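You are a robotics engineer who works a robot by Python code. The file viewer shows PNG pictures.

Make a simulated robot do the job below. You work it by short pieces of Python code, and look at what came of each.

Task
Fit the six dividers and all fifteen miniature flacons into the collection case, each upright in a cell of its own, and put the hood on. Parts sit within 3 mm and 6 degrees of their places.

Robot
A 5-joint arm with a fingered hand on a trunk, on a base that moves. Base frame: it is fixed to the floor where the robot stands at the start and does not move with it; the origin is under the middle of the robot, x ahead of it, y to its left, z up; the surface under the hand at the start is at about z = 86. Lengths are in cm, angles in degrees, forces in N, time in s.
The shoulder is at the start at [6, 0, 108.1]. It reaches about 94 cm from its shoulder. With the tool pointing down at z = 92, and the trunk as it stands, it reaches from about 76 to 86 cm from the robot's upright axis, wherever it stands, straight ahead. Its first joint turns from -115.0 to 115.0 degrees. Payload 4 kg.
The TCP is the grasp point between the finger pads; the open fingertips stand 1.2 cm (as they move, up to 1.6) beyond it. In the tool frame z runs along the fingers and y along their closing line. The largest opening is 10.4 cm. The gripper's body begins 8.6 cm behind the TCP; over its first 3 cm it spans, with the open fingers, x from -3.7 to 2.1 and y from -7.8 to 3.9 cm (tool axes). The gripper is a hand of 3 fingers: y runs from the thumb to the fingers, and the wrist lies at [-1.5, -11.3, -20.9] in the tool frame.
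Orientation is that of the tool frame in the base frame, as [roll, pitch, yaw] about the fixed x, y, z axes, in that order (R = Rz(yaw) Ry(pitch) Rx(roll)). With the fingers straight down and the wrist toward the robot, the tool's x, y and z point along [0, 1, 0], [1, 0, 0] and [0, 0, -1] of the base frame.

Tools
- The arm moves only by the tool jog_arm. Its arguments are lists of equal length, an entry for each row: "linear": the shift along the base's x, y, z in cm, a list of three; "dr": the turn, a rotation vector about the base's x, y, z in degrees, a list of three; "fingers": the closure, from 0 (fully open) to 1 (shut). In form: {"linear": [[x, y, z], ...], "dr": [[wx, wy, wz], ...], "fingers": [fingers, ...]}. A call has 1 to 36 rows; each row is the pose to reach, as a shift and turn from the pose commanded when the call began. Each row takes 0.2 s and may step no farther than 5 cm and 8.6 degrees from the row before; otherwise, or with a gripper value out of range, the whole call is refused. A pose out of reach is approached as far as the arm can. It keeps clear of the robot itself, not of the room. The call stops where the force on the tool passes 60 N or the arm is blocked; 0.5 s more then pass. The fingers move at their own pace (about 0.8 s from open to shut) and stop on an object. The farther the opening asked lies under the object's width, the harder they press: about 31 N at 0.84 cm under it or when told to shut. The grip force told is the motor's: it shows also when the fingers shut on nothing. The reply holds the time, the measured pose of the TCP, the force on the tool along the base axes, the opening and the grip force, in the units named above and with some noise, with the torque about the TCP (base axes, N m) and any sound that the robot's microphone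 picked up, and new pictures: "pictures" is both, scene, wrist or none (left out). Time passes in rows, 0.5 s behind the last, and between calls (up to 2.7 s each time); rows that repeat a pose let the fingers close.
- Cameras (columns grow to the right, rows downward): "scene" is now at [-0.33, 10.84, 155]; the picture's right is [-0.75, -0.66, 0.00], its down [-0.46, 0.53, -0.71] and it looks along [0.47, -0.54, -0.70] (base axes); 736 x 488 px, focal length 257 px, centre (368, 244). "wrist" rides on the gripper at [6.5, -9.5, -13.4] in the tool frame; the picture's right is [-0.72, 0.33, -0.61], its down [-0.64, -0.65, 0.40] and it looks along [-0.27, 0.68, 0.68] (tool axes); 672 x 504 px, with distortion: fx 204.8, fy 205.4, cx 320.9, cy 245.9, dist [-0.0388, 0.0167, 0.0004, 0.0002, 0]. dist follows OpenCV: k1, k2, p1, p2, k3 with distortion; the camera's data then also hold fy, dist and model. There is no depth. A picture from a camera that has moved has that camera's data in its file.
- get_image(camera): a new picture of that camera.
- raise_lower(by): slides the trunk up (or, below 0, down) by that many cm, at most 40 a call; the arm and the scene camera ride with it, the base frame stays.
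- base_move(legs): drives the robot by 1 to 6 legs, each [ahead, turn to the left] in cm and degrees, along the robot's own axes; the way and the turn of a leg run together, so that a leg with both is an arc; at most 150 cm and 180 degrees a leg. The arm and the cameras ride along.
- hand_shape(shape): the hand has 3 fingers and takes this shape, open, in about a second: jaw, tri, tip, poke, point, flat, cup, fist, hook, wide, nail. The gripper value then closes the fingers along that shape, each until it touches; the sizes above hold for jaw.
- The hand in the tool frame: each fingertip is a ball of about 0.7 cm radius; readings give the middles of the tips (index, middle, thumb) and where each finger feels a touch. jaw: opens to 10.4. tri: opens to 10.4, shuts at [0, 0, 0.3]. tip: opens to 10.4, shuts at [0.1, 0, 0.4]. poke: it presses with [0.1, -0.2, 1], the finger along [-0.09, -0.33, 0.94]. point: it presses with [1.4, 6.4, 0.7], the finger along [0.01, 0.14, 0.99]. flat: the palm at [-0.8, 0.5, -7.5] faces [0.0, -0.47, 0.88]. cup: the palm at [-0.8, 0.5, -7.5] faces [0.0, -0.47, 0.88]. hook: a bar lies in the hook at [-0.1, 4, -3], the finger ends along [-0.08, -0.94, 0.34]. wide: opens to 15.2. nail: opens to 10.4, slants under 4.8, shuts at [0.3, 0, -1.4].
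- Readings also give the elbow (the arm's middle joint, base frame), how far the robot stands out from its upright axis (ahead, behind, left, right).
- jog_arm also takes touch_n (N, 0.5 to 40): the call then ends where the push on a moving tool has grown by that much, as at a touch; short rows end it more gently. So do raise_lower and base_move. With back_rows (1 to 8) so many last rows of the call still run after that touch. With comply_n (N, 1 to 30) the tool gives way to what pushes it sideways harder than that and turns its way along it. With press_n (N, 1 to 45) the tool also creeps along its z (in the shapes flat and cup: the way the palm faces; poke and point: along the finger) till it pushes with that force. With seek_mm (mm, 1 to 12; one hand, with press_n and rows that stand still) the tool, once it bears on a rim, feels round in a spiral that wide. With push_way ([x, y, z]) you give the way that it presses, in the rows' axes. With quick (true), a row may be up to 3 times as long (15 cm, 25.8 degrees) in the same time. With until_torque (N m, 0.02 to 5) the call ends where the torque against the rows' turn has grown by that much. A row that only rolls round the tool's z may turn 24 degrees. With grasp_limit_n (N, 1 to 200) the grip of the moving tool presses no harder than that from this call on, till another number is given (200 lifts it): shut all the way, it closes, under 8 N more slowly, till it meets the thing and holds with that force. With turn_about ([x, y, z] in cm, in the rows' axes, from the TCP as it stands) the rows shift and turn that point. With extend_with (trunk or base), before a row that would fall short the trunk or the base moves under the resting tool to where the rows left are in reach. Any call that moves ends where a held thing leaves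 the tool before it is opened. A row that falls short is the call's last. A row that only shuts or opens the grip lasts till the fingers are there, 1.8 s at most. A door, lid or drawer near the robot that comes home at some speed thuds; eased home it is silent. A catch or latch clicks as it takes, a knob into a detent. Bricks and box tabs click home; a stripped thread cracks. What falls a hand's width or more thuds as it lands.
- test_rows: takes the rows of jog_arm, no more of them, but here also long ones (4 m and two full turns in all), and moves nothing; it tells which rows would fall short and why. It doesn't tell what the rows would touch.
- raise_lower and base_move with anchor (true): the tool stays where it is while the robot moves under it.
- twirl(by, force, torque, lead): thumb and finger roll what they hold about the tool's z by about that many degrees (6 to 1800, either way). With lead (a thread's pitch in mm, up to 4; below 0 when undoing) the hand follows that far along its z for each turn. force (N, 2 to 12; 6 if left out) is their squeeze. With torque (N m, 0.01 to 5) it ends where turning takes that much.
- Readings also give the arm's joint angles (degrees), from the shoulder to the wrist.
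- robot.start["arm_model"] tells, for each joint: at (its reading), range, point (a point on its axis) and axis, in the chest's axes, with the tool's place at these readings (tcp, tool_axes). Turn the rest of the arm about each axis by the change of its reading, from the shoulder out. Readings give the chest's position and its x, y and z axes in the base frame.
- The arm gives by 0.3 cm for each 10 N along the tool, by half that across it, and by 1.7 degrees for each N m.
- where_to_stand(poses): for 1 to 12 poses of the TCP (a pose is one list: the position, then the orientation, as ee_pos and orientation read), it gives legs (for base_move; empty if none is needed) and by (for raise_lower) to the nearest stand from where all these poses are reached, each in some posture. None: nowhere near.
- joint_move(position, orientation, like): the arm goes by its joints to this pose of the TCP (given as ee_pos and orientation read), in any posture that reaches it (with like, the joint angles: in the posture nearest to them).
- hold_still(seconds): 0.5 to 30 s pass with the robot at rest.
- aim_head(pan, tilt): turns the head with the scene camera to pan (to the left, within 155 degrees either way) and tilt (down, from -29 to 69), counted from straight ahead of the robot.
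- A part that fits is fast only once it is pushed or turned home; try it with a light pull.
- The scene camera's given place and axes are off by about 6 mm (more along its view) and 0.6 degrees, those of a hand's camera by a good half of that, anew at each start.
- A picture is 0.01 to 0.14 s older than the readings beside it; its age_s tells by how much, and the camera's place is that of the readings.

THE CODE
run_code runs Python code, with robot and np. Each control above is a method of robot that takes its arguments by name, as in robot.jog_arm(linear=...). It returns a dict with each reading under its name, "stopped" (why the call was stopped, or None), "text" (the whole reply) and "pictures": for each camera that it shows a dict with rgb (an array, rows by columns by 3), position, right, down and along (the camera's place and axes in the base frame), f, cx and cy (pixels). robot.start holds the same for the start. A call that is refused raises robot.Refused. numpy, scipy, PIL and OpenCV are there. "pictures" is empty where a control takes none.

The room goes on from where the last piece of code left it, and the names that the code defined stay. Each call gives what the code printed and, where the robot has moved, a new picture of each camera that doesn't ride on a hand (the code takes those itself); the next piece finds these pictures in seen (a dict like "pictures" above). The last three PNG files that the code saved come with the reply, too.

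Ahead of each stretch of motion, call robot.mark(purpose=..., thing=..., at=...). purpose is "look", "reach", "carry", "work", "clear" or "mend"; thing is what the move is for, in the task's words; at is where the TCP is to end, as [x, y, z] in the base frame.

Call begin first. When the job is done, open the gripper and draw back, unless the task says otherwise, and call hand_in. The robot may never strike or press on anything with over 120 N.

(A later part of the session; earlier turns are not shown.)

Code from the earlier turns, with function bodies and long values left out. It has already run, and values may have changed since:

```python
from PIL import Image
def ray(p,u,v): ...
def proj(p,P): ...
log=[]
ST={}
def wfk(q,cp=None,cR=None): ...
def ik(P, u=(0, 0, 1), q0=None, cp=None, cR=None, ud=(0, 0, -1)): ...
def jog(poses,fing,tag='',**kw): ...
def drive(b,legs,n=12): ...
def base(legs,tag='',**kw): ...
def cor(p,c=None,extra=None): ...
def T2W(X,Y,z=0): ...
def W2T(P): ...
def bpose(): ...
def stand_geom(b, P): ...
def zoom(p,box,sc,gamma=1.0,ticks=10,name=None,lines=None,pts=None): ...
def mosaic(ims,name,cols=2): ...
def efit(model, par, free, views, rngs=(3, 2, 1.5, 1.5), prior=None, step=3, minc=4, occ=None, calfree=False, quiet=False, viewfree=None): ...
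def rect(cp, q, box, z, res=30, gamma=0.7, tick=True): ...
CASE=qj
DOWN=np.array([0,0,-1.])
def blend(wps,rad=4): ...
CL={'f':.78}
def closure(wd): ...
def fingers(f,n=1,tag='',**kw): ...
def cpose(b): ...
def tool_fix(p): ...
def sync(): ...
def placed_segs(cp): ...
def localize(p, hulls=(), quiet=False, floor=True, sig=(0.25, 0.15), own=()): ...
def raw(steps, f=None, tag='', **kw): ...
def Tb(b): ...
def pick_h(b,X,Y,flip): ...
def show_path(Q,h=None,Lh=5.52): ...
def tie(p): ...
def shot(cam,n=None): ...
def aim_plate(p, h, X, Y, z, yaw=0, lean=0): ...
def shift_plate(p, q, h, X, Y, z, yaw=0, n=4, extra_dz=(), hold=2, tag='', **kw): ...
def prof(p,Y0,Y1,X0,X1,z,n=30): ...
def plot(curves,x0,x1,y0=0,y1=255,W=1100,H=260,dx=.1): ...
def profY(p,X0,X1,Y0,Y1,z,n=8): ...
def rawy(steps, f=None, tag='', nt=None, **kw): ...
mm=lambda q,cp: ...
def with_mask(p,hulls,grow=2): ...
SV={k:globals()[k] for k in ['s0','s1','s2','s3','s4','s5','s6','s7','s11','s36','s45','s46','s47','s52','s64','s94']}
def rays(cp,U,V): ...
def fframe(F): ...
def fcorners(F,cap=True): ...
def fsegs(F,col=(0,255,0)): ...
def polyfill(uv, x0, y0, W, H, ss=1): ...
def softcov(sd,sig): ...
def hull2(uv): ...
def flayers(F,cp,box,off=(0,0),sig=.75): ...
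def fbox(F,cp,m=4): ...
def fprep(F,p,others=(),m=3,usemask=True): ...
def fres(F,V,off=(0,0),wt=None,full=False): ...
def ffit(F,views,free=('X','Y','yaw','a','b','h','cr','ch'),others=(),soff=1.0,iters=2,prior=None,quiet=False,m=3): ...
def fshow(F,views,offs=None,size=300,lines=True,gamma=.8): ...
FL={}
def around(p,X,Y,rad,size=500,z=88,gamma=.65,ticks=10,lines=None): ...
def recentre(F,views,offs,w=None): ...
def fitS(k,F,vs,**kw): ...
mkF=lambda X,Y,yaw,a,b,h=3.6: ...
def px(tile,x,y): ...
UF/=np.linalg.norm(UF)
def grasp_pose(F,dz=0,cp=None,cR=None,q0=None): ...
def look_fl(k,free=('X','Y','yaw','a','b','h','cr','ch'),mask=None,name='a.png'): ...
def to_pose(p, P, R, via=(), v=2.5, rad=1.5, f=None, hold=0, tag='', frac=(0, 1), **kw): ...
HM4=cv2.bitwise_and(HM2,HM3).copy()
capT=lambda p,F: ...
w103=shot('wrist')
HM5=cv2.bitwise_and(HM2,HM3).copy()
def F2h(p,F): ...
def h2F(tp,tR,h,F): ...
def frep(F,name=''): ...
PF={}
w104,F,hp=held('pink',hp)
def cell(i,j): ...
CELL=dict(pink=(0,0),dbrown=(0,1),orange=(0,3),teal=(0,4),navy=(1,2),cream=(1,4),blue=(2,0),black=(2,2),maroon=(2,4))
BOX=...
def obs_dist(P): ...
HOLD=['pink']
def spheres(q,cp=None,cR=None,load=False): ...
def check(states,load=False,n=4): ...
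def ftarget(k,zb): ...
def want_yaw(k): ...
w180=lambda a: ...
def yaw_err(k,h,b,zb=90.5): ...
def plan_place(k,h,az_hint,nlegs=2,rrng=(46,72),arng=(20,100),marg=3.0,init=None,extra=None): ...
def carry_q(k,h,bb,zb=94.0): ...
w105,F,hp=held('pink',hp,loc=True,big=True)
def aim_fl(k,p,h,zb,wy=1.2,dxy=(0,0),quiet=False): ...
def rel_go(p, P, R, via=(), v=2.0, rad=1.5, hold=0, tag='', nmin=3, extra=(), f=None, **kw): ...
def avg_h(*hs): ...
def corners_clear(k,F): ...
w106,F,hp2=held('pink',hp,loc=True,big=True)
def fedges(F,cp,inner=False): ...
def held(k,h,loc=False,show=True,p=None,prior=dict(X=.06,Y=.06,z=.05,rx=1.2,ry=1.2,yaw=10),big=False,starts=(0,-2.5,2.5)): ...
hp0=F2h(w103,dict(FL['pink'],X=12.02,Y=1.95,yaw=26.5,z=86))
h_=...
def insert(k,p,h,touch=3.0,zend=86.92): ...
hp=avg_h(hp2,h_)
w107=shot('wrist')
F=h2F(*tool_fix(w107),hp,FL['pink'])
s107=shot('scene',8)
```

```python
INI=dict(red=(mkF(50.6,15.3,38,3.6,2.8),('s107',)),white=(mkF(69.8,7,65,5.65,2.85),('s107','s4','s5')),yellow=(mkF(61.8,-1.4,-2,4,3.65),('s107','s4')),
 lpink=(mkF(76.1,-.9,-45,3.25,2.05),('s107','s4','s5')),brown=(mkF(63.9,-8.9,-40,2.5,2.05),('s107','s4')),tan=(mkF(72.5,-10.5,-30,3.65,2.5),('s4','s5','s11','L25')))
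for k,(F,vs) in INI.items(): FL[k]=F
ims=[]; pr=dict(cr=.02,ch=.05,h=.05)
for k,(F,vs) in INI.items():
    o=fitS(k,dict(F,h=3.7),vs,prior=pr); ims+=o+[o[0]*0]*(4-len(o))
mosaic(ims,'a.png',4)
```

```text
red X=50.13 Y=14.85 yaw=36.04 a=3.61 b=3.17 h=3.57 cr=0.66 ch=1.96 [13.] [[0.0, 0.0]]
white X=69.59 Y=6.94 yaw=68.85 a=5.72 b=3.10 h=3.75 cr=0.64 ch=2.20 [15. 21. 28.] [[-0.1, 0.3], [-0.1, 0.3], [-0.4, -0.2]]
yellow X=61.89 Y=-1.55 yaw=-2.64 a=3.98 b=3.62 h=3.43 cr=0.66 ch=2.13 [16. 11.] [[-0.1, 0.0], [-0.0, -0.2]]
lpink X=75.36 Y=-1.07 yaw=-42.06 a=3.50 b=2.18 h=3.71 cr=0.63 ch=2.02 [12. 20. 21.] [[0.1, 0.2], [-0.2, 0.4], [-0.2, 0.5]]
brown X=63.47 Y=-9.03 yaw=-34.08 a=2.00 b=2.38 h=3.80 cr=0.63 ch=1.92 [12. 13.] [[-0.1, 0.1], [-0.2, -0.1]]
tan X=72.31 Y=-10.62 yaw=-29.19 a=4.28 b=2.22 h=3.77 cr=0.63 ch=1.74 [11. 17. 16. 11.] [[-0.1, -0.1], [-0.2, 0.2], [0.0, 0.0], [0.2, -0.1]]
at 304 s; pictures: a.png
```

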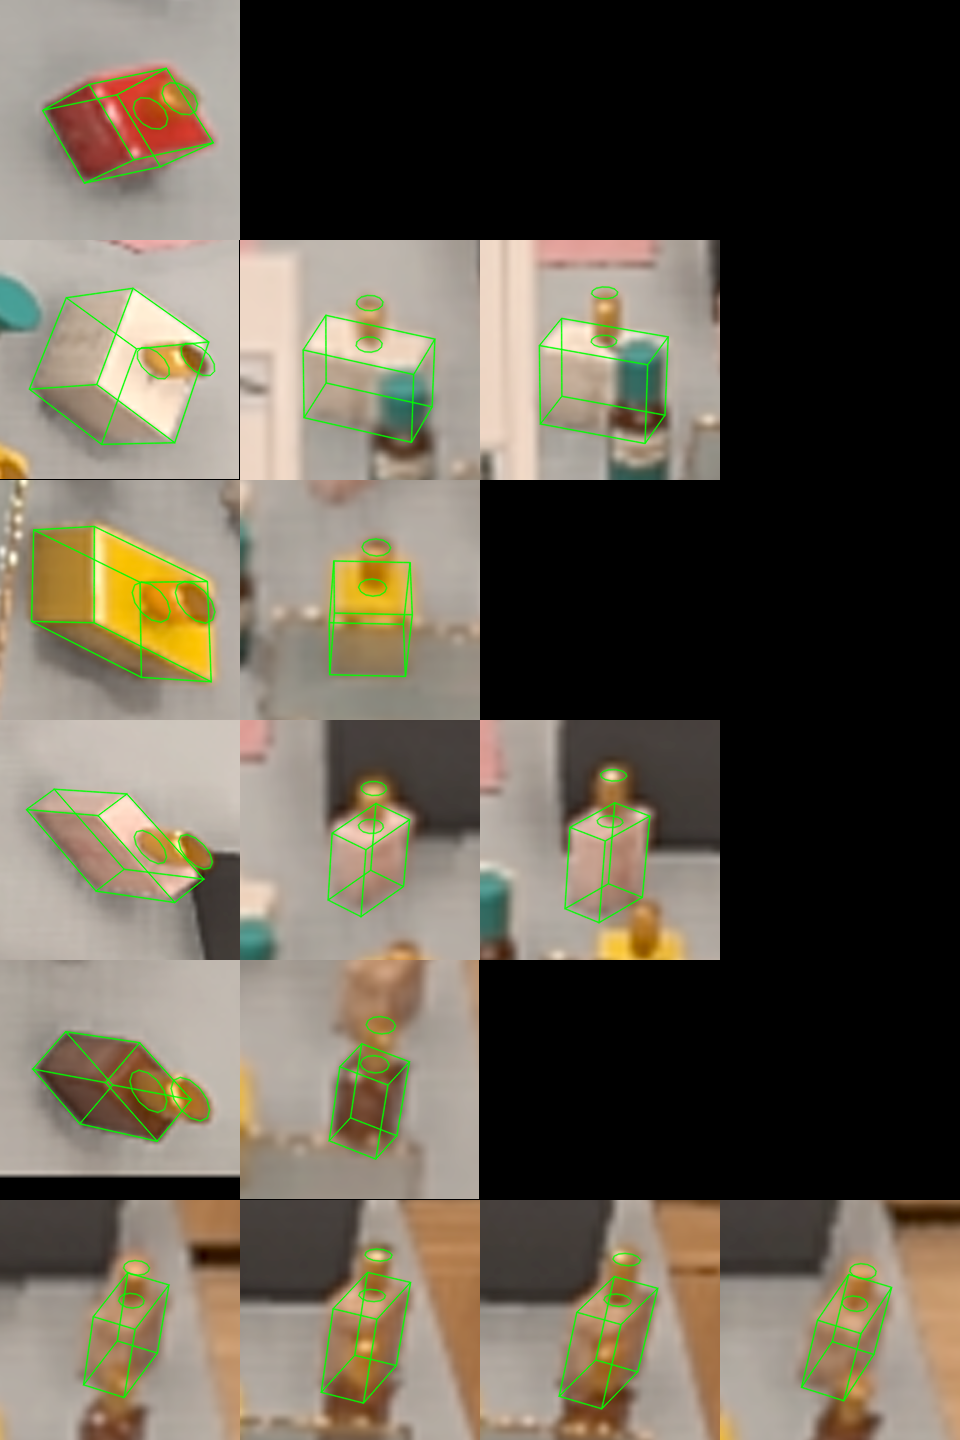

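```python
CELL.update(red=(1,3),white=(0,2),yellow=(1,0),lpink=(2,3),brown=(2,1),tan=(1,1))
for k in FL:
    X,Y,wx,wy=cell(*CELL[k]); F=FL[k]; y_=want_yaw(k); a,b=(wy,wx) if y_==90 else (wx,wy)
    print(k,CELL[k],'measured %.2f %.2f'%(F['a'],F['b']),'cell-0.37 %.2f %.2f'%(a-.37,b-.37),'turn %.0f'%w180(y_-F['yaw']))
    FL[k]=dict(F,a=a-.37,b=b-.37,h=3.68,cr=.62,ch=2.0)
c=cor(w103); o=w103['tR'].T@(c['position']-w103['tp'])
for nm,u,v,x in (('index tip',312,273,.6),('index DIP',323,260,.7),('index PIP',342,239,.9),('thumb tip',309,298,0),('thumb IP',312,301,0),('thumb MCP',333,303,0)):
    d=w103['tR'].T@ray(c,u,v); print(nm,[(xx,(o+d*(xx-o[0])/d[0])[1:].round(1)) for xx in (x,x+.4,x+1)])
print(proj(c,w103['tp']+np.array(log[[t for t,r in log].index('grip pink')][1]['fingertips'])@w103['tR'].T))
s_=SV['s64']; zoom(s_,(535,320,590,365),16,.7,10,'a.png');
```

```text
pink (0, 0) measured 4.00 2.85 cell-0.37 3.99 2.84 turn 63
cream (1, 4) measured 4.93 3.77 cell-0.37 4.86 3.65 turn -69
orange (0, 3) measured 2.78 3.15 cell-0.37 2.84 3.26 turn 2
teal (0, 4) measured 4.82 2.89 cell-0.37 4.86 2.84 turn -41
dbrown (0, 1) measured 2.52 2.81 cell-0.37 2.48 2.84 turn -50
black (2, 2) measured 5.63 2.18 cell-0.37 5.65 2.05 turn 5
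navy (1, 2) measured 5.64 3.57 cell-0.37 5.65 3.65 turn -69
blue (2, 0) measured 4.06 2.12 cell-0.37 3.99 2.05 turn 83
maroon (2, 4) measured 4.96 2.17 cell-0.37 4.86 2.05 turn -5
red (1, 3) measured 3.61 3.17 cell-0.37 3.65 3.26 turn -36
white (0, 2) measured 5.72 3.10 cell-0.37 5.65 2.84 turn 21
yellow (1, 0) measured 3.98 3.62 cell-0.37 3.99 3.65 turn -87
lpink (2, 3) measured 3.50 2.18 cell-0.37 3.26 2.05 turn -48
brown (2, 1) measured 2.00 2.38 cell-0.37 2.05 2.48 turn 34
tan (1, 1) measured 4.28 2.22 cell-0.37 3.65 2.48 turn 29
index tip [(0.6, array([1.3, 0.2])), (1.0, array([ 0.6, -0.7])), (1.6, array([-0.5, -2.2]))]
index DIP [(0.7, array([ 2.3, -1. ])), (1.1, array([ 1.5, -1.9])), (1.7, array([ 0.3, -3.2]))]
index PIP [(0.9, array([ 3.5, -3.3])), (1.3, array([ 2.6, -4. ])), (1.9, array([ 1.2, -5.1]))]
thumb tip [(0, array([-1.1, -0.1])), (0.4, array([-1.6, -0.9])), (1, array([-2.4, -2.2]))]
thumb IP [(0, array([-1.6, -0.8])), (0.4, array([-2. , -1.6])), (1, array([-2.8, -2.8]))]
thumb MCP [(0, array([-2.5, -3.7])), (0.4, array([-2.9, -4.3])), (1, array([-3.6, -5.3]))]
[[310.53 274.36]
 [322.1  290.3 ]
 [306.35 299.07]]
at 304 s; pictures: a.png
```

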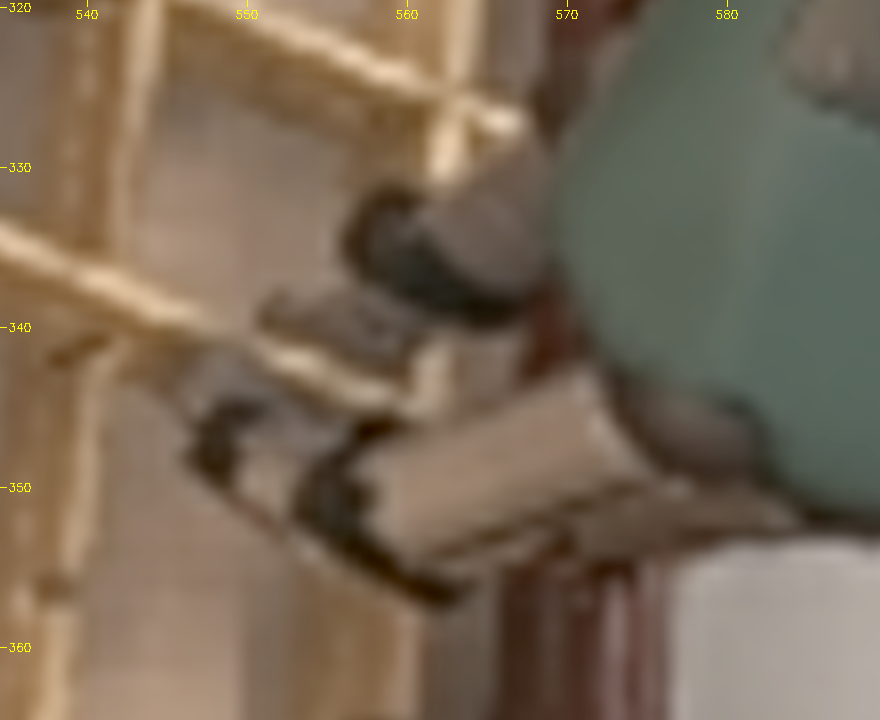

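```python
CAPT=np.array([-.27,.1,0])
def qpath(pts,us):
    q=ST['q']; Q=[]
    for P,u in zip(pts,us):
        q,e=ik(P,u,q); Q.append(q)
        if e>.15: print('IK residual',round(e,2),W2T(P))
    return Q
def leave(wps,wd=1.35,up=3.0,fend=2.7,v=4.6,rad=6,hold=2,tag='leave',test=False,u=None,nopen=3):
    # let go, rise clear of the caps, then flow on through wps
    u=UF if u is None else u; p0,R0=sync().copy(),ST['Rc']; u0=R0.T@DOWN
    lift=[p0+[0,0,z] for z in (up*.12,up*.42)]
    P=blend([lift[-1],p0+[0,0,up+1.2]]+list(wps),rad) if False else None
    a=p0+[0,0,up]; first=np.array(wps[0]); top=a.copy(); top[2]=max(a[2]+1.5,min(first[2],a[2]+4))
    B_=np.r_[[lift[-1]],blend([a,top]+list(wps),rad)]; s_=np.r_[0,np.cumsum(np.linalg.norm(np.diff(B_,axis=0),axis=1))]
    L=s_[-1]; ss=[0]; vel=1.3
    while ss[-1]<L-1e-6:
        rem=L-ss[-1]; vel=min(v,vel+.9,max(.5,np.sqrt(2*.9*rem)-.35)); ss.append(min(L,ss[-1]+vel))
    ss=np.array(ss[1:]); pts=lift+list(np.stack([np.interp(ss,s_,B_[:,k]) for k in range(3)],1)); tt=np.r_[0,0,np.clip((ss-up)/max(1e-6,L-up)*1.6,0,1)]
    Q=qpath(pts,[u0+k*(u-u0) for k in tt]); print('rows',len(Q)+nopen+hold,check([(q,None) for q in Q[4:]]))
    if test: return
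    f,fe=closure(wd),closure(fend); po=[(p0,R0)]*nopen+[(P_,wfk(q)[1]) for P_,q in zip(pts,Q)]; ff=[f]*nopen+[fe if k>.25 else f for k in tt]
    po+=[po[-1]]*hold; ff+=[ff[-1]]*hold
    r=jog(po,ff,tag); CL['f']=ff[-1]; return r
PF['pink']=dict(FL['pink'],X=-3.6,Y=9.57,z=86.88,yaw=90); HOLD[0]=None
P,R,q,e=grasp_pose(FL['white'],3.0); print(W2T(P),q,e)
way=[T2W(16,0.5,99.5),T2W(43,-0.5,100),P+[0,0,4.5],P]
leave(way,test=True)
```

```text
[69.31  7.02 94.25] [-26.27  25.85 111.5    3.35   0.02] 5.834777797478792e-07
rows 28 [('white', 1.4), ('knob', 3.8), ('tealb', 4.0), ('hood', 5.3)]
at 304 s; pictures: scene
```

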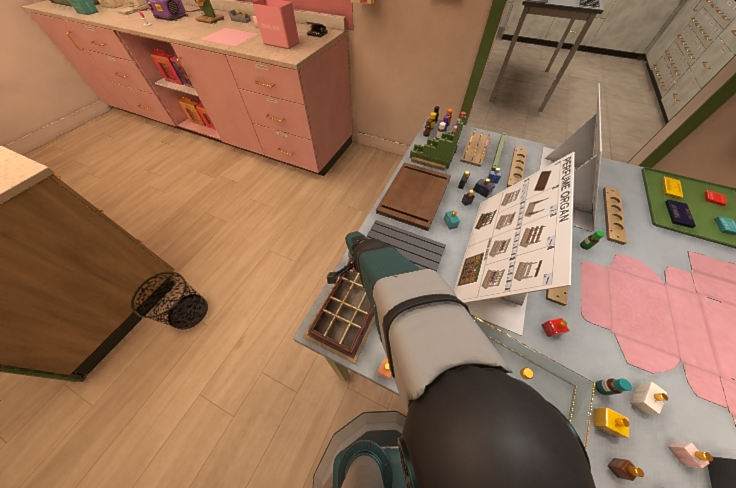

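```python
robot.mark(purpose='reach',thing='white flacon',at=P.round(1).tolist())
r=leave(way,tag='over white')
def look_fl(k,free=('X','Y','yaw'),dims=True,mask=None,m=7):
    p=shot('wrist'); p['mask']=HM4 if mask is None else mask; p['extra']=np.zeros(6); oth=[G for j,G in FL.items() if j!=k and j not in PF]
    F=ffit(FL[k],[p],free=free,soff=0,others=oth,iters=2,m=m,quiet=True)
    F=ffit(F,[p],free=free,soff=0,others=oth,iters=2,m=3)
    if dims: ffit(F,[p],free=free+('a','b','h'),soff=0,others=oth,iters=2,m=3,prior=dict(h=.01))
    print('   moved from the estimate by',np.round([F['X']-FL[k]['X'],F['Y']-FL[k]['Y'],F['yaw']-FL[k]['yaw']],2))
    zoom(cor(p),(200,215,380,385),4,.8,20,'a.png',lines=fsegs(F)); return p,F
w108,F=look_fl('white')
s108=shot('scene',6); c=cor(s108); zoom(c,(290,240,420,400),5,.8,10,'b.png',lines=fsegs(PF['pink'])+fsegs(FL['orange'])+fsegs(FL['cream']));
```

```text
rows 28 [('white', 1.4), ('knob', 3.8), ('tealb', 4.0), ('hood', 5.3)]
STOP: None time_s 310.4 | ee_pos [87.99, -56.58, 94.39] | orientation [177.7, 0.1, 136.7] | wrist_force [0.0, -0.3, -0.3] | ft_torque [-0.02, 0.02, -0.01] | width 2.35 | grip_force 0.0 | joint angles [-26.5, 25.5, 0.0, 111.6, 0.0, 3.6, -0.1] | robot x, y, heading [44.6, -101.0, 20.1] | chest position [44.41, -101.21, 109.34]
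  >> mean force: [0.15, -0.2, 0.21]
  >> joints allow a turn about the tool's z of: [0.0, 0.0]
X=69.70(0.00) Y=6.90(0.00) yaw=68.71(0.15) rms [9.9] offs [[0.0, 0.0]]
X=69.79(0.01) Y=6.96(0.01) yaw=68.41(0.14) a=5.85(0.02) b=2.99(0.01) h=3.68(0.01) rms [9.3] offs [[0.0, 0.0]]
   moved from the estimate by [ 0.11 -0.04 -0.14]
at 310 s; pictures: scene, a.png, b.png
```

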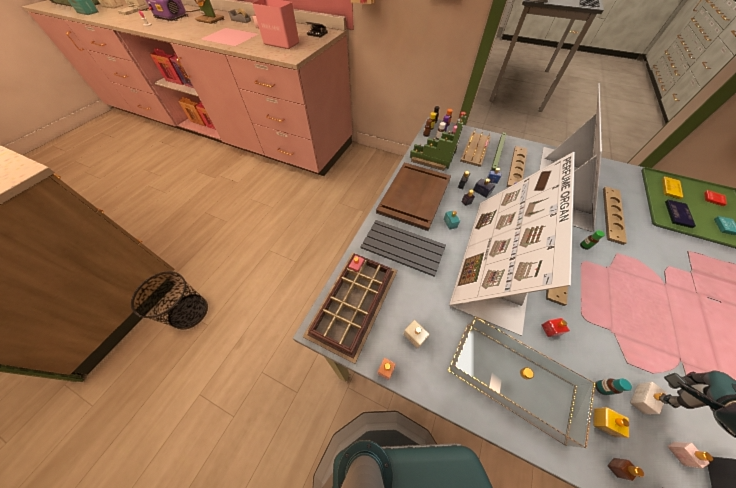

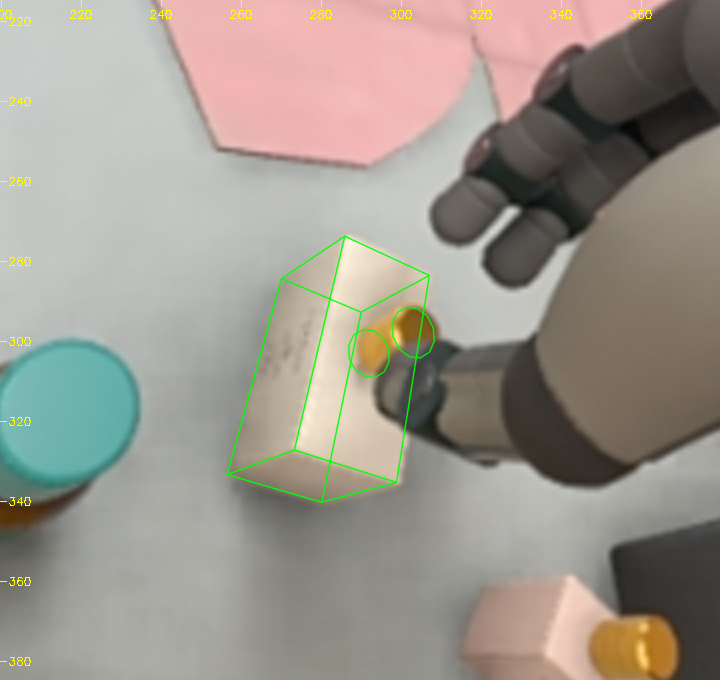

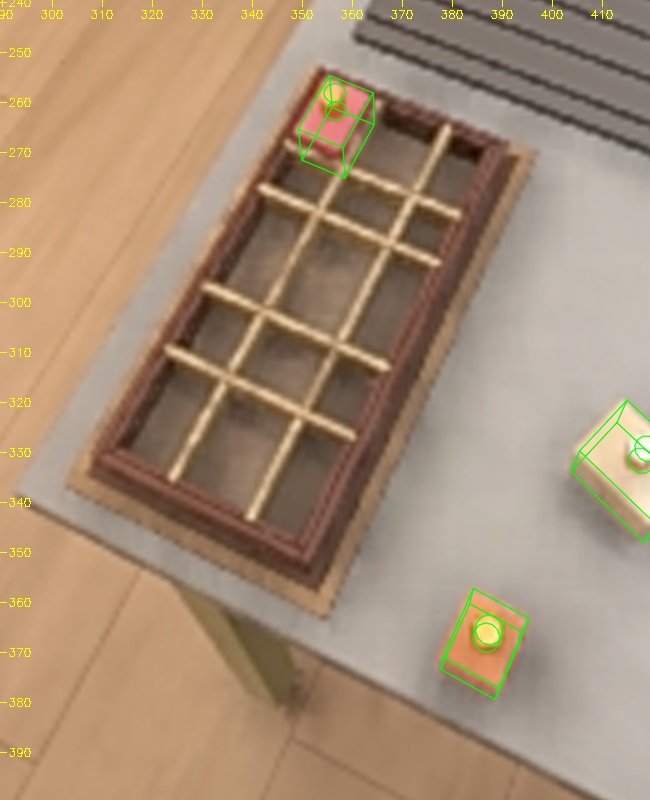

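```python
for k in FL:
    X,Y,wx,wy=cell(*CELL[k]); y_=want_yaw(k); a,b=(wy,wx) if y_==90 else (wx,wy); FL[k].update(a=a-.32,b=b-.32)
def grab(k,p,F):
    FL[k]=F; P,R,q,e=grasp_pose(F,0,q0=ST['q']); robot.mark(purpose='reach',thing=NAME.get(k,k)+' flacon',at=P.round(1).tolist())
    dz=p['tp'][2]-P[2]; off=np.linalg.norm((P-p['tp'])[:2])
    r=rel_go(p,P,R,via=[P+[0,0,min(dz-.2,max(2.2,dz*.6))]],v=1.5,rad=1.0,hold=1,tag='down '+k)
    p2=shot('wrist'); p2['extra']=np.zeros(6); p2['mask']=HM4; oth=[G for j,G in FL.items() if j!=k and j not in PF]
    G=ffit(F,[p2],free=('X','Y','yaw'),soff=0,iters=2,m=4,others=oth); ct=capT(p2,G); print('cap top in tool',ct)
    if abs(ct[0]-CAPT[0])>.4 or abs(ct[1]-CAPT[1])>.5 or ffit.rms[0]>22 or r['stopped']:
        zoom(cor(p2),(200,215,380,385),4,.8,20,'a.png',lines=fsegs(G)); print('NOT CLOSED'); return None
    r=fingers(1.0,2,'grip '+k,grasp_limit_n=8); print(r['fingertips']); HOLD[0]=k
    p3=shot('wrist'); p3['extra']=np.zeros(6); p3['mask']=HM5
    G=ffit(G,[p3],free=('X','Y','yaw'),soff=0,iters=2,m=3,others=oth); print('cap top in tool',capT(p3,G))
    zoom(cor(p3),(230,240,350,360),5,.8,20,'a.png',lines=fsegs(G)); grab.p=p3
    return F2h(p3,dict(G,z=86))
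NAME=dict(dbrown='dark brown',lpink='light pink')
hw=grab('white',w108,F)
if hw is not None:
    for nl in (1,2): legs,bb=plan_place('white',hw,76,nl)
```

```text
STOP: None time_s 311.4 | ee_pos [88.53, -56.66, 91.31] | orientation [177.8, 0.0, 136.4] | wrist_force [0.1, 0.2, -0.7] | ft_torque [0.02, 0.0, 0.01] | width 2.35 | grip_force 0.0 | joint angles [-26.0, 29.4, 0.0, 111.6, 0.0, -0.3, -0.1] | robot x, y, heading [44.6, -101.0, 20.1] | chest position [44.4, -101.21, 109.34]
  >> joints allow a turn about the tool's z of: [0.0, 0.0]
X=69.67(0.01) Y=6.91(0.01) yaw=68.26(0.16) rms [7.9] offs [[0.0, 0.0]]
cap top in tool [-0.15 -0.   -0.4 ]
STOP: None time_s 312.9 | ee_pos [88.53, -56.68, 91.34] | orientation [177.8, 0.0, 136.4] | wrist_force [0.9, -0.2, 0.6] | ft_torque [-0.01, -0.02, -0.02] | width 0.22 | grip_force 5.6 | joint angles [-26.0, 29.4, 0.0, 111.7, 0.0, -0.3, -0.1] | robot x, y, heading [44.6, -101.0, 20.1] | chest position [44.41, -101.21, 109.34]
  >> mean force: [-0.02, 0.11, 0.48]
  >> touch: [[0.43, 0.43, 0.48], [-0.61, 0.4, 0.43], [-0.02, -0.88, 0.37]]
  >> joints allow a turn about the tool's z of: [0.0, 0.0]
[[0.74, 0.84, 0.47], [-1.17, 0.7, 0.39], [-0.05, -1.24, 0.3]]
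X=69.61(0.01) Y=6.79(0.01) yaw=69.02(0.19) rms [14.6] offs [[0.0, 0.0]]
cap top in tool [-0.17 -0.12 -0.38]
legs [[-65.22, -1.37]] end [-27.4 -71.4  25.7] az 74.0 r 72.0 arm 48.3 yaw err -0.00 ik 0.00 {'legR': 9.5, 'foot': 13.8, 'tier': 11.7, 'table': 5.7}
  arm as it is: [('hood', -7.2), ('tealb', -1.7), ('yellow', -0.6), ('knob', 0.5)] ends at [ 12.4 -22.9  91.4]
legs [[-5.11, -4.81], [-56.58, -0.44]] end [-26.  -65.8  21.8] az 74.0 r 66.5 arm 52.2 yaw err 0.01 ik 0.00 {'legR': 8.1, 'table': 3.0}
  arm as it is: [('hood', -5.6), ('yellow', -2.5), ('tealb', 1.0), ('lpink', 1.6)] ends at [ 16.9 -20.1  91.4]
at 313 s; pictures: scene, a.png
```

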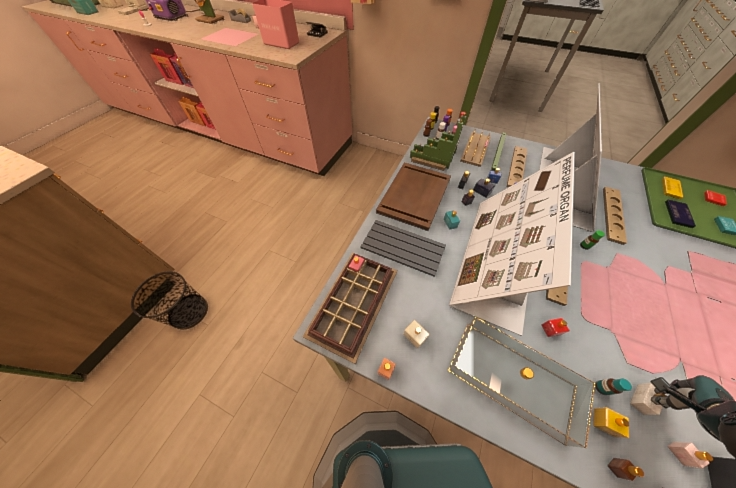

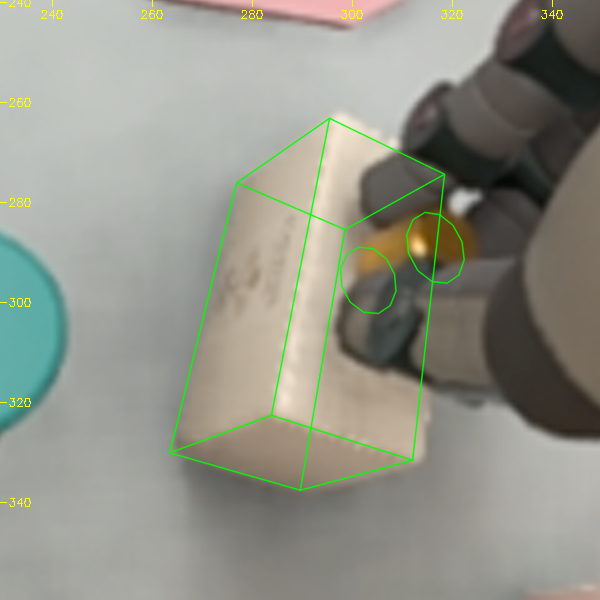

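```python
import inspect
print(ST['q'],ST['p'],bpose(),BOX if 'BOX' in globals() else None)
```

```text
[-26.   29.4 111.7  -0.3  -0.1] [ 88.53 -56.68  91.34] [  44.41 -101.21   20.24] {'frames1': (7, 9.6, 65.5, 71.5, 106.5), 'frames2': (2.5, 9.6, 65.5, 71.5, 99.8), 'frames3': (-2, 9.6, 65.5, 71.5, 95.2), 'frames4': (-7, 9.6, 64, 73, 91.2), 'bottles': (-8, 8.5, 83, 101, 93.4), 'blueb': (32.5, 35.7, 57.8, 61, 93), 'tealb': (60.4, 63.6, 4.1, 7.3, 93), 'hood': (28.5, 57, -9, 7.2, 93), 'knob': (41.3, 43.7, -2.5, 0, 95), 'sheetB': (42, 62, 55, 98, 112.7), 'bbox': (79, 93, -13, 1, 97), 'case': (-6.3, 6.3, -13, 13, 92.8), 'sheetfoot': (33, 46, 12, 51, 97)}
at 313 s; pictures: none, as the robot has not moved
```

```python
for rr in [(46,72),(46,64),(46,58)]:
    for nl in (1,2):
        legs,bb=plan_place('white',hw,74,nl,rrng=rr)
print(hw, FL['white'])
```

```text
legs [[-65.21, -1.36]] end [-27.3 -71.4  25.7] az 74.0 r 72.0 arm 48.3 yaw err 0.01 ik 0.00 {'legR': 9.5, 'foot': 13.8, 'tier': 11.7, 'table': 5.7}
  arm as it is: [('hood', -7.2), ('tealb', -1.7), ('yellow', -0.6), ('knob', 0.5)] ends at [ 12.4 -22.9  91.4]
legs [[-5.11, -4.81], [-56.58, -0.44]] end [-26.  -65.8  21.8] az 74.0 r 66.5 arm 52.2 yaw err 0.01 ik 0.00 {'legR': 8.1, 'table': 3.0}
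  arm as it is: [('hood', -5.6), ('yellow', -2.5), ('tealb', 1.0), ('lpink', 1.6)] ends at [ 16.9 -20.1  91.4]
legs [[-60.28, -15.47]] end [-25.6 -62.3  11.6] az 74.0 r 64.0 arm 62.4 yaw err 0.00 ik 0.00 {'legR': 8.7, 'table': 5.6}
  arm as it is: [('hood', -5.2), ('yellow', -2.1), ('tealb', 0.1), ('brown', 3.7)] ends at [ 24.7 -25.   91.4]
legs [[-4.24, -6.98], [-55.93, -0.45]] end [-25.4 -63.1  19.6] az 74.0 r 64.0 arm 54.4 yaw err -0.00 ik 0.00 {'legR': 7.3, 'table': 3.0}
  arm as it is: [('hood', -5.3), ('yellow', -2.5), ('lpink', -1.1), ('brown', 0.9)] ends at [ 19.2 -19.1  91.4]
legs [[-57.23, -27.98]] end [-24.1 -55.2  -0.9] az 74.0 r 58.0 arm 74.9 yaw err 0.00 ik 0.00 {'legR': 7.4, 'table': 5.7}
  arm as it is: [('yellow', -2.8), ('hood', -1.2), ('brown', 0.2), ('tealb', 0.9)] ends at [ 33.1 -29.7  91.4]
legs [[-2.09, -12.42], [-54.78, -0.47]] end [-23.9 -56.8  14.2] az 74.0 r 58.0 arm 59.8 yaw err 0.01 ik 0.00 {'legR': 5.0, 'table': 3.0}
  arm as it is: [('bbox', -2.6), ('hood', -2.5), ('lpink', -2.0), ('brown', -0.8)] ends at [ 24.7 -17.3  91.4]
(array([-0.16, -0.34,  5.29]), array([[ 0.27,  0.96, -0.  ],
       [ 0.96, -0.27,  0.04],
       [ 0.04, -0.01, -1.  ]])) {'X': np.float64(69.69774002045956), 'Y': np.float64(6.904980031251833), 'yaw': np.float64(68.7092533181457), 'a': np.float64(5.648486621440115), 'b': np.float64(2.8383863106470923), 'h': 3.68, 'cr': 0.62, 'ch': 2.0}
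at 313 s; pictures: none, as the robot has not moved
```

```python
legs,bb=plan_place('white',hw,74,1,rrng=(46,64))
def armP(arm,r,z,b=None):
    b=bpose() if b is None else b
    S=np.array([b[0]+6*np.cos(np.radians(b[2])),b[1]+6*np.sin(np.radians(b[2]))]); a=np.radians(b[2]+arm)+np.arcsin(1.51/r)
    return np.array([S[0]+r*np.cos(a),S[1]+r*np.sin(a),z])
def lift_pts(wps,up=2.5,v=4.0,rad=5):
    p0=ST['p'].copy(); B_=blend([p0,p0+[0,0,up+rad*.6]]+list(wps),rad); s_=np.r_[0,np.cumsum(np.linalg.norm(np.diff(B_,axis=0),axis=1))]
    L=s_[-1]; ss=[0]; vel=-.3
    while ss[-1]<L-1e-6:
        rem=L-ss[-1]; vel=min(v,vel+.8,max(.5,np.sqrt(2*.9*rem)-.35)); ss.append(min(L,ss[-1]+vel))
    ss=np.array(ss[1:]); return np.stack([np.interp(ss,s_,B_[:,k]) for k in range(3)],1),ss/L
def lift(h,wps,legs=None,test=False,up=2.5,v=4.0,rad=5,tag='lift',hold=0):
    pts,t=lift_pts(wps,up,v,rad); u0=ST['R'].T@DOWN; u=h[1]@DOWN
    Q=qpath(pts,[u0+min(1,2*k)*(u-u0) for k in t]); n0=int(np.argmax(pts[:,2]>ST['p'][2]+2))
    print('rows',len(Q),check([(q,None) for q in Q[n0:]],True),'end',W2T(pts[-1]).round(1),Q[-1].round(1))
    if legs is not None: print('  drive',check([(Q[-1],x) for x in drive(bpose(),legs,14)],True),'ends',W2T(wfk(Q[-1],*cpose(drive(bpose(),legs,14)[-1]))[0]).round(1))
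    if test: return
    po=[(P_,wfk(q)[1]) for P_,q in zip(pts,Q)]; po+=[po[-1]]*hold
    return jog(po,[CL['f']]*len(po),tag)
print(stand_geom(bpose(),ST['p']))
for arm,r in [(26,57),(34,60),(40,58)]:
    lift(hw,[armP(arm,r,103)],legs,test=True)
```

```text
legs [[-60.28, -15.47]] end [-25.6 -62.3  11.6] az 74.0 r 64.0 arm 62.4 yaw err 0.00 ik 0.00 {'legR': 8.7, 'table': 5.6}
  arm as it is: [('hood', -5.2), ('yellow', -2.1), ('tealb', 0.1), ('brown', 3.7)] ends at [ 24.7 -25.   91.4]
(np.float64(46.29322214877927), np.float64(57.30500903431669), np.float64(26.049686509262955))
rows 7 [('tealb', 2.4), ('lpink', 4.8), ('yellow', 6.1), ('bbox', 7.4)] end [ 69.5   6.8 103. ] [-26.   17.2 107.7  15.9  -0.1]
  drive [('hood', 4.4), ('tealb', 4.4), ('yellow', 5.9), ('knob', 6.8)] ends [ 24.5 -25.1 103. ]
rows 8 [('tealb', 1.4), ('lpink', 5.1), ('yellow', 6.2), ('hood', 7.1)] end [ 64.1  13.5 103. ] [-34.   21.6 101.1  18.   -0.1]
  drive [('knob', 2.4), ('hood', 4.4), ('tealb', 4.5), ('sheetfoot', 7.6)] ends [ 21.1 -17.2 103. ]
rows 9 [('tealb', 0.6), ('hood', 4.5), ('lpink', 5.2), ('yellow', 6.1)] end [ 57.6  14.3 103. ] [-40.   18.6 105.5  16.5  -0.1]
  drive [('knob', 2.4), ('sheetfoot', 2.6), ('hood', 4.4), ('sheetA', 4.9)] ends [ 15.1 -14.7 103. ]
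at 313 s; pictures: none, as the robot has not moved
```

```python
robot.mark(purpose='carry',thing='white flacon',at=(ftarget('white',86.9)+[0,0,5.3]).round(1).tolist())
r=lift(hw,[armP(26,58,103)],legs)
p,F,h=held('white',hw)
print(r['force'] if 'force' in r else r.keys())
```

```text
rows 7 [('tealb', 2.4), ('lpink', 4.8), ('yellow', 6.2), ('bbox', 7.4)] end [ 70.1   7.6 103. ] [-26.   18.7 105.5  16.5  -0.1]
  drive [('hood', 4.4), ('tealb', 4.5), ('yellow', 5.8), ('knob', 6.8)] ends [ 25.3 -24.5 103. ]
STOP: None time_s 314.6 | ee_pos [89.16, -56.0, 103.26] | orientation [177.8, 0.0, 136.4] | wrist_force [0.4, 0.3, -2.0] | ft_torque [-0.02, -0.02, 0.0] | width 0.24 | grip_force 7.7 | joint angles [-26.0, 18.8, 0.0, 104.9, 0.0, 17.1, -0.1] | robot x, y, heading [44.6, -101.0, 20.1] | chest position [44.41, -101.2, 109.34]
  >> touch: [[0.37, 0.38, 0.38], [-0.57, 0.43, 0.42], [-0.05, -0.68, 0.24]]
  >> joints allow a turn about the tool's z of: [0.0, 0.0]
white 50/76 cap 70.13 7.43 bottom [70.19  7.36 97.82] yaw 72.4 tilt X -0.7 Y 0.9
   in hand: cap [-0.19 -0.19 -0.47] axis [-0.93 -2.51] yaw 70.8
dict_keys(['stopped', 'text', 'time_s', 'ee_pos', 'orientation', 'wrist_force', 'ft_torque', 'width', 'grip_force', 'shape', 'fingertips', 'touch', 'joint angles', 'elbow', "joints allow a turn about the tool's z of", 'trunk travel left (down, up)', 'robot x, y, heading', 'stands out', 'chest position', 'chest axes', 'head pan, tilt', 'pictures'])
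at 315 s; pictures: scene, a.png
```

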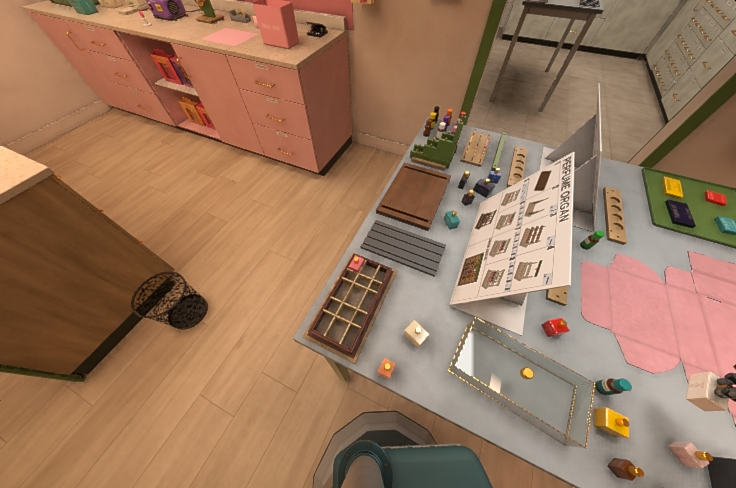

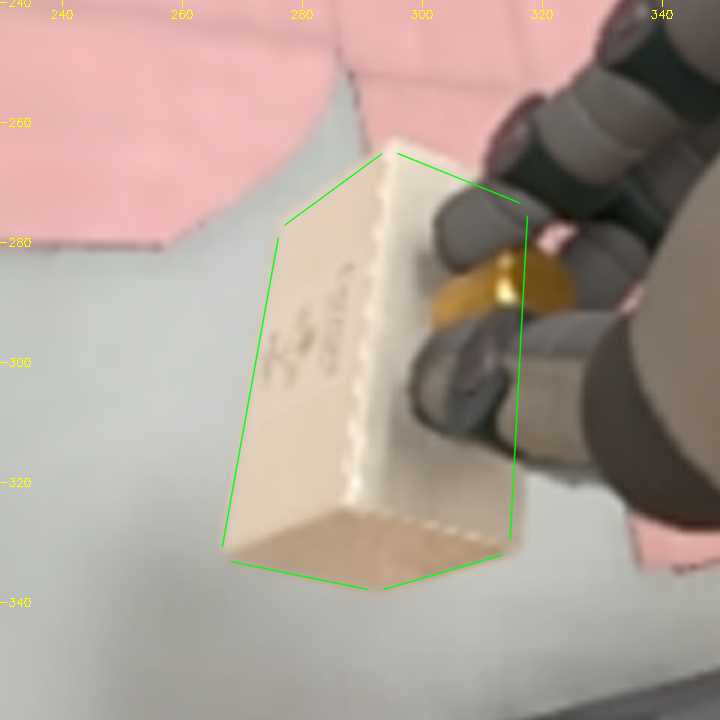

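```python
pw1=p
for h0 in (3.68,3.85,4.0):
    F0=dict(h2F(*tool_fix(p),hw,FL['white']),h=h0); F0['_ref']=dict(F0)
    G=efit(fedges,F0,['X','Y','z','yaw','rx','ry','h'],[p],rngs=(2.5,1.5,1.1),step=1.5,prior=dict(X=.15,Y=.15,z=.1,rx=3,ry=3,yaw=10,h=.3),quiet=True,minc=4); G.pop('_ref')
    e=efit.last['res'][0]; print(np.exp(-.5*(e/.3)**2).sum(),len(e),{k:round(float(v),2) for k,v in G.items()})
c=cor(p); zoom(c,(230,240,350,360),6,.75,20,'a.png',lines=fedges(G,c))
```

```text
58.940898689674945 87 {'X': 70.08, 'Y': 7.43, 'yaw': 72.44, 'a': 5.65, 'b': 2.84, 'h': 4.05, 'cr': 0.62, 'ch': 2.0, 'z': 97.83, 'rx': -1.36, 'ry': 0.42}
59.31520925658199 87 {'X': 70.07, 'Y': 7.43, 'yaw': 72.48, 'a': 5.65, 'b': 2.84, 'h': 4.08, 'cr': 0.62, 'ch': 2.0, 'z': 97.82, 'rx': -1.56, 'ry': 0.31}
59.563994808772556 87 {'X': 70.06, 'Y': 7.42, 'yaw': 72.51, 'a': 5.65, 'b': 2.84, 'h': 4.1, 'cr': 0.62, 'ch': 2.0, 'z': 97.81, 'rx': -1.73, 'ry': 0.21}
at 315 s; pictures: a.png
```

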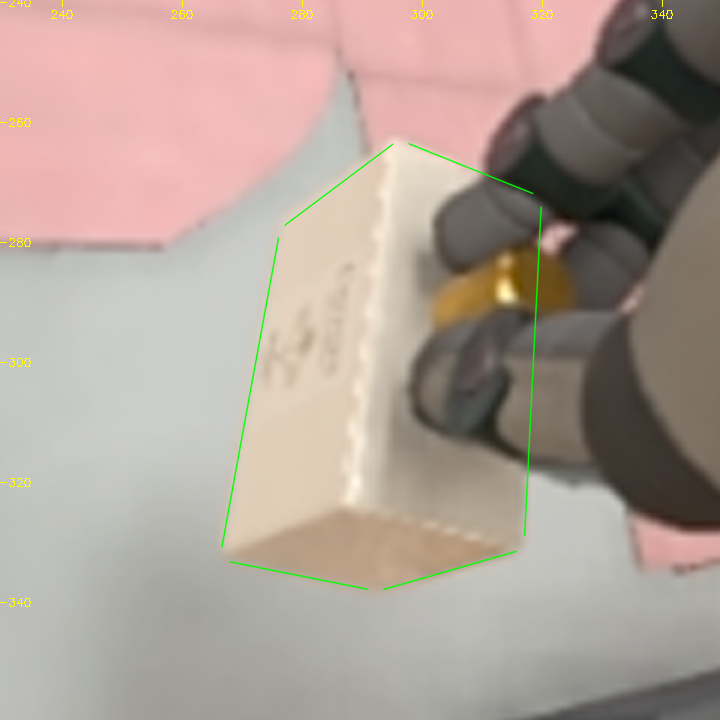

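```python
Gw=G
pg=grab.p
F0=dict(FL['white'],h=4.05)
G2=ffit(F0,[pg],free=('X','Y','yaw','h','ch'),soff=0,iters=3,m=3)
G3=ffit(Gw,[pw1],free=('X','Y','yaw','h','ch','rx','ry'),soff=0,iters=3,m=3,prior=dict(rx=2,ry=2))
F0=dict(G2,z=86,rx=0,ry=0); F0['_ref']=dict(F0)
G4=efit(fedges,F0,['X','Y','yaw','h'],[pg],rngs=(2.5,1.5,1.1),step=1.5,prior=dict(X=.15,Y=.15,z=.1,rx=3,ry=3,yaw=10,h=.3),minc=4); G4.pop('_ref')
zoom(cor(pg),(230,240,350,360),6,.75,20,'a.png',lines=fsegs(G4))
zoom(cor(pw1),(230,240,350,360),6,.75,20,'b.png',lines=fsegs(G3))
```

```text
X=69.67(0.01) Y=6.81(0.01) yaw=69.22(0.15) h=4.48(0.02) ch=2.00(0.60) rms [13.1] offs [[0.0, 0.0]]
X=70.93(0.04) Y=7.58(0.01) yaw=70.31(0.14) h=3.47(0.02) ch=3.50(0.43) rx=8.68(0.23) ry=6.23(0.20) rms [12.3] offs [[0.0, 0.0]]
X=69.70(0.02) Y=6.70(0.02) yaw=68.90(0.80) h=4.67(0.10)
  n,med [(75, 0.25)]
at 315 s; pictures: a.png, b.png
```

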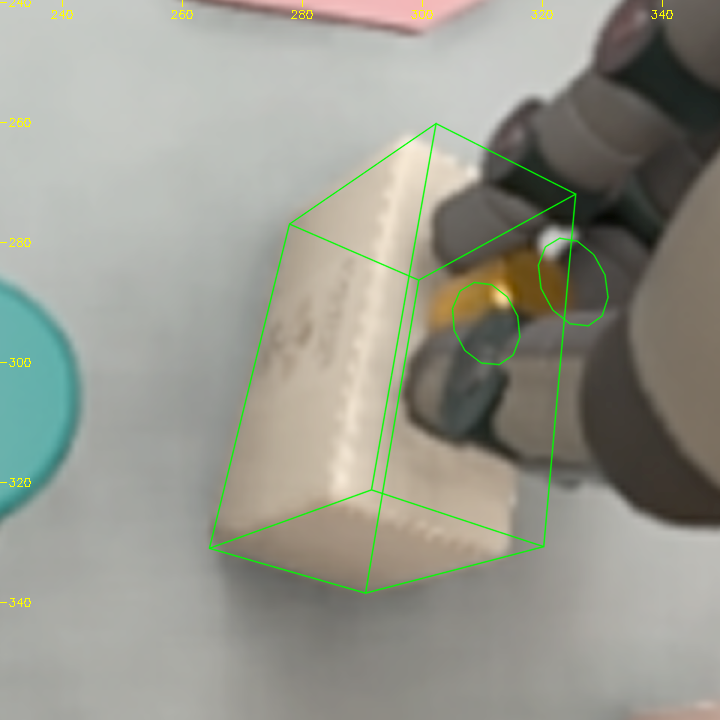

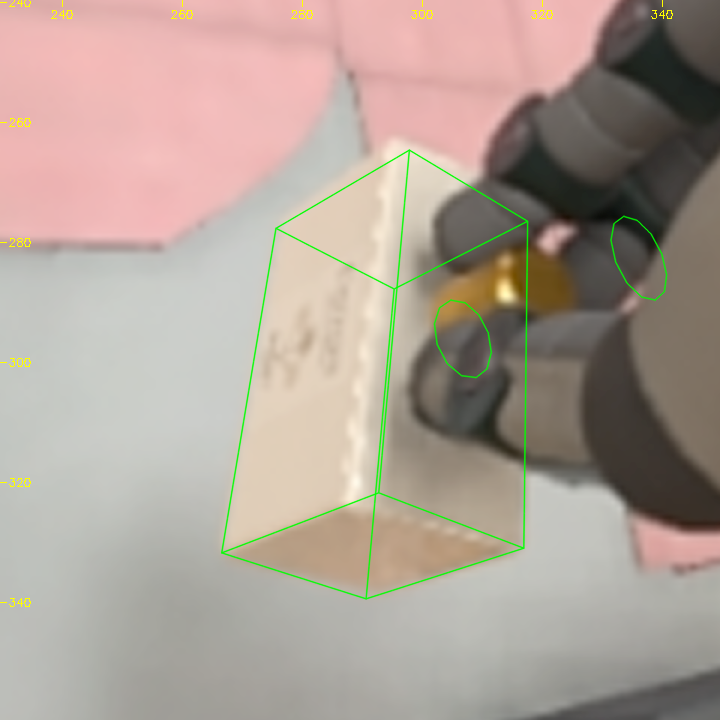

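```python
def fedges2(F,cp): return fedges(F,cp,True)
F0=dict(Gw); F0['_ref']=dict(F0)
G5=efit(fedges2,F0,['X','Y','z','yaw','rx','ry','h'],[pw1],rngs=(1.5,1.1),step=1.5,prior=dict(X=.15,Y=.15,z=.1,rx=3,ry=3,yaw=10,h=.3),minc=4); G5.pop('_ref')
zoom(cor(pw1),(250,250,340,345),9,.75,10,'a.png',lines=fsegs(dict(G5,ch=1.6)))
zoom(cor(pw1),(250,250,340,345),9,.75,10,'b.png')
h5=F2h(pw1,G5); print(h5, h5[0]+h5[1]@[0,0,G5['h']])
```

```text
X=70.11(0.06) Y=7.39(0.02) z=97.88(0.09) yaw=72.26(0.46) rx=-0.52(0.76) ry=0.12(0.52) h=4.04(0.10)
  n,med [(154, 0.22)]
(array([-0.25, -0.44,  5.15]), array([[ 0.33,  0.95,  0.01],
       [ 0.94, -0.33,  0.04],
       [ 0.04, -0.01, -1.  ]])) [-0.22 -0.29  1.11]
at 315 s; pictures: a.png, b.png
```

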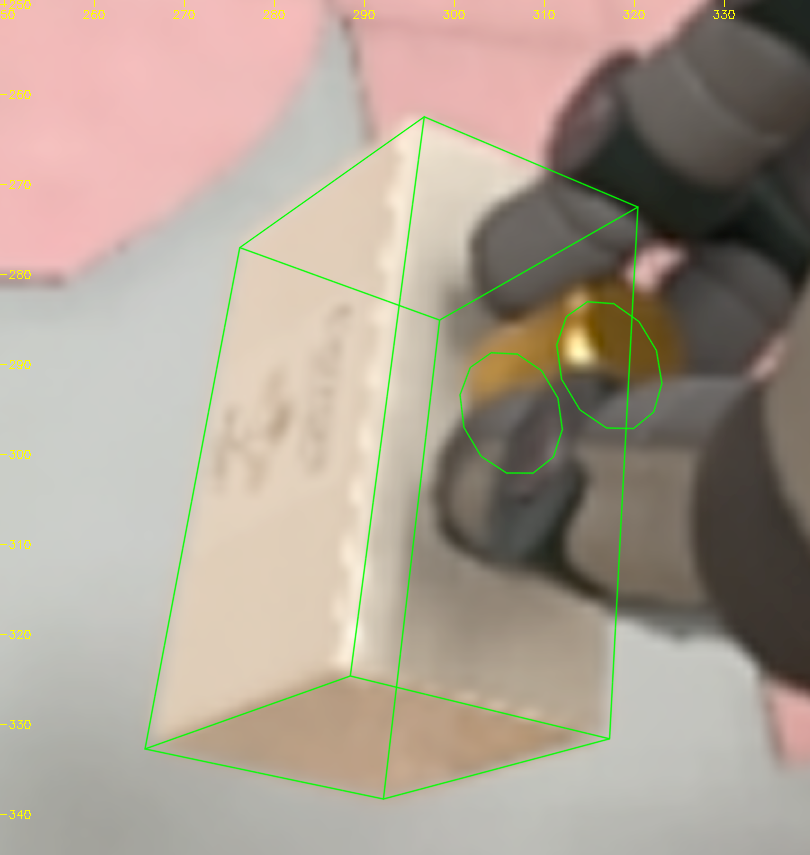

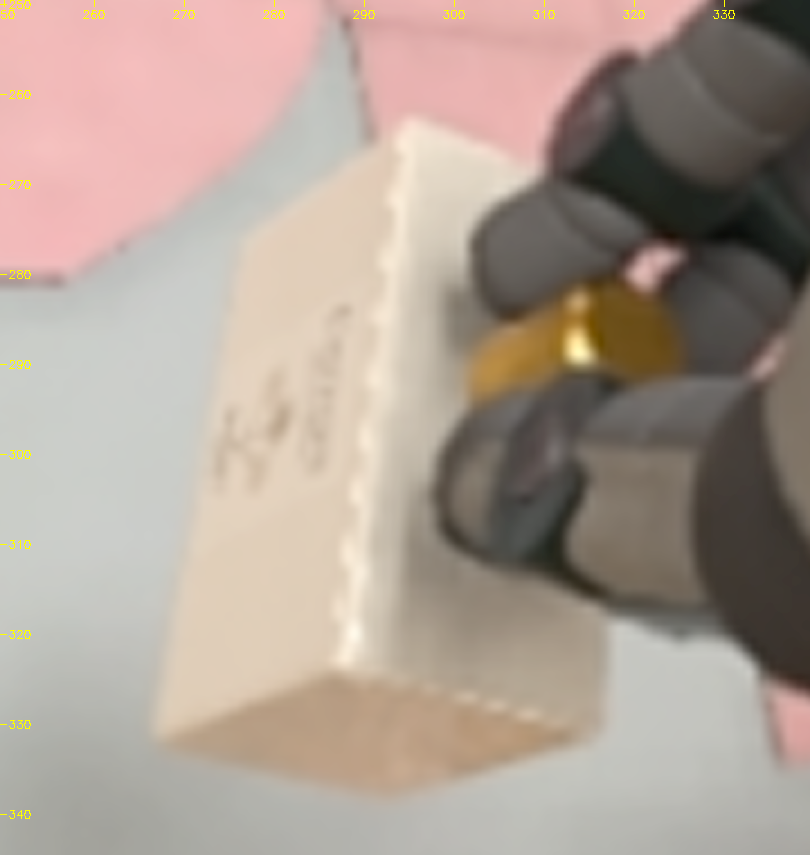

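```python
FL['white']=dict(FL['white'],h=4.02,ch=1.9)
hw=avg_h(F2h(pw1,G5),F2h(pw1,Gw))
legs,bb=plan_place('white',hw,72,1,rrng=(46,64))
print(check([(ST['q'],x) for x in drive(bpose(),legs,14)],True))
```

```text
legs [[-62.15, -18.37]] end [-27.8 -61.4   8.7] az 72.0 r 64.0 arm 63.3 yaw err 0.00 ik 0.00 {'legR': 8.5, 'table': 5.7}
  arm as it is: [('hood', 4.7), ('tealb', 4.7), ('yellow', 6.0), ('brown', 7.7)] ends at [ 25.1 -26.1 103.2]
[('hood', 4.7), ('tealb', 4.8), ('yellow', 6.1), ('brown', 7.5)]
at 315 s; pictures: none, as the robot has not moved
```

```python
r=base(legs,'to case white'); print(Tb(bpose()))
def held(k,h,loc=False,show=True,p=None,prior=dict(X=.06,Y=.06,z=.05,rx=1.2,ry=1.2,yaw=10),big=False,starts=(0,-2.5,2.5),inner=True,free_h=False):
    if p is None: p=shot('wrist'); p['extra']=np.zeros(6)
    p['mask']=HM5
    if loc:
        p['extra']=np.zeros(6); F=h2F(p['tp'],p['tR'],h,FL[k]); localize(p,[fcorners(F)]+[P for G in PF.values() for P in (fcorners(G)[:8],fcorners(G)[8:])],floor=False)
    F0=h2F(*tool_fix(p),h,FL[k]); res=[]; md=fedges2 if inner else fedges
    for dy in starts:
        F=dict(F0,yaw=F0['yaw']+dy); F['_ref']=dict(F)
        F=efit(md,F,['X','Y','z','yaw','rx','ry']+(['h'] if free_h else []),[p],rngs=(2,1.3,1.1),step=1.5,prior=dict({j:v*2 for j,v in prior.items()},h=.3),quiet=True,minc=4); F.pop('_ref')
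        e=efit.last['res'][0]; res.append((np.exp(-.5*(e/.3)**2).sum(),len(e),F,efit.last['sd']))
    sc,n,F,sd=max(res,key=lambda t:t[0]); frep(F,k+' %.0f/%d'%(sc,n))
    h=F2h(p,F); print('   in hand: cap',h[0]+h[1]@[0,0,F['h']+F['ch']],'axis',np.degrees(-h[1][:,2])[:2],'yaw %.1f'%np.degrees(np.arctan2(h[1][1,0],h[1][0,0])),'h %.2f'%F['h'],[round(t[2]['yaw'],1) for t in res])
    if show:
        c=cor(p); Ls=md(F,c)+([s[:2]+((255,255,0),) for s in placed_segs(c)] if loc and big else [])
        zoom(c,(200,215,380,385) if big else (230,240,350,360),5 if big else 6,.75,20,'a.png',lines=Ls)
    return p,F,h
p,F,h=held('white',hw)
print(yaw_err('white',h,bpose()))
```

```text
STOP: None time_s 318.1 | ee_pos [40.45, -84.39, 103.12] | orientation [177.7, 0.1, 117.9] | wrist_force [-0.2, -0.2, -0.6] | ft_torque [0.05, -0.02, 0.0] | width 0.29 | grip_force 7.8 | joint angles [-26.0, 18.7, 0.0, 104.9, 0.0, 17.1, -0.1] | robot x, y, heading [-16.33, -112.89, 1.8] | chest position [-16.19, -113.09, 109.24]
  >> touch: [[0.41, 0.45, 0.48], [-0.62, 0.42, 0.42], [-0.03, -0.73, 0.28]]
[-27.69 -61.4    8.68]
white 92/139 cap 25.14 -26.63 bottom [ 25.09 -26.61  97.89] yaw 49.6 tilt X 0.5 Y -0.2
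   in hand: cap [-0.23 -0.23 -0.77] axis [ 0.72 -2.53] yaw 75.2 h 4.02 [np.float64(49.5), np.float64(49.5), np.float64(49.6)]
(np.float64(-1.9304636623856197), array([-63.7 ,  33.81,  94.95,  11.71,  -1.13]), np.float64(1.3109132103265999e-12))
at 318 s; pictures: scene, a.png
```

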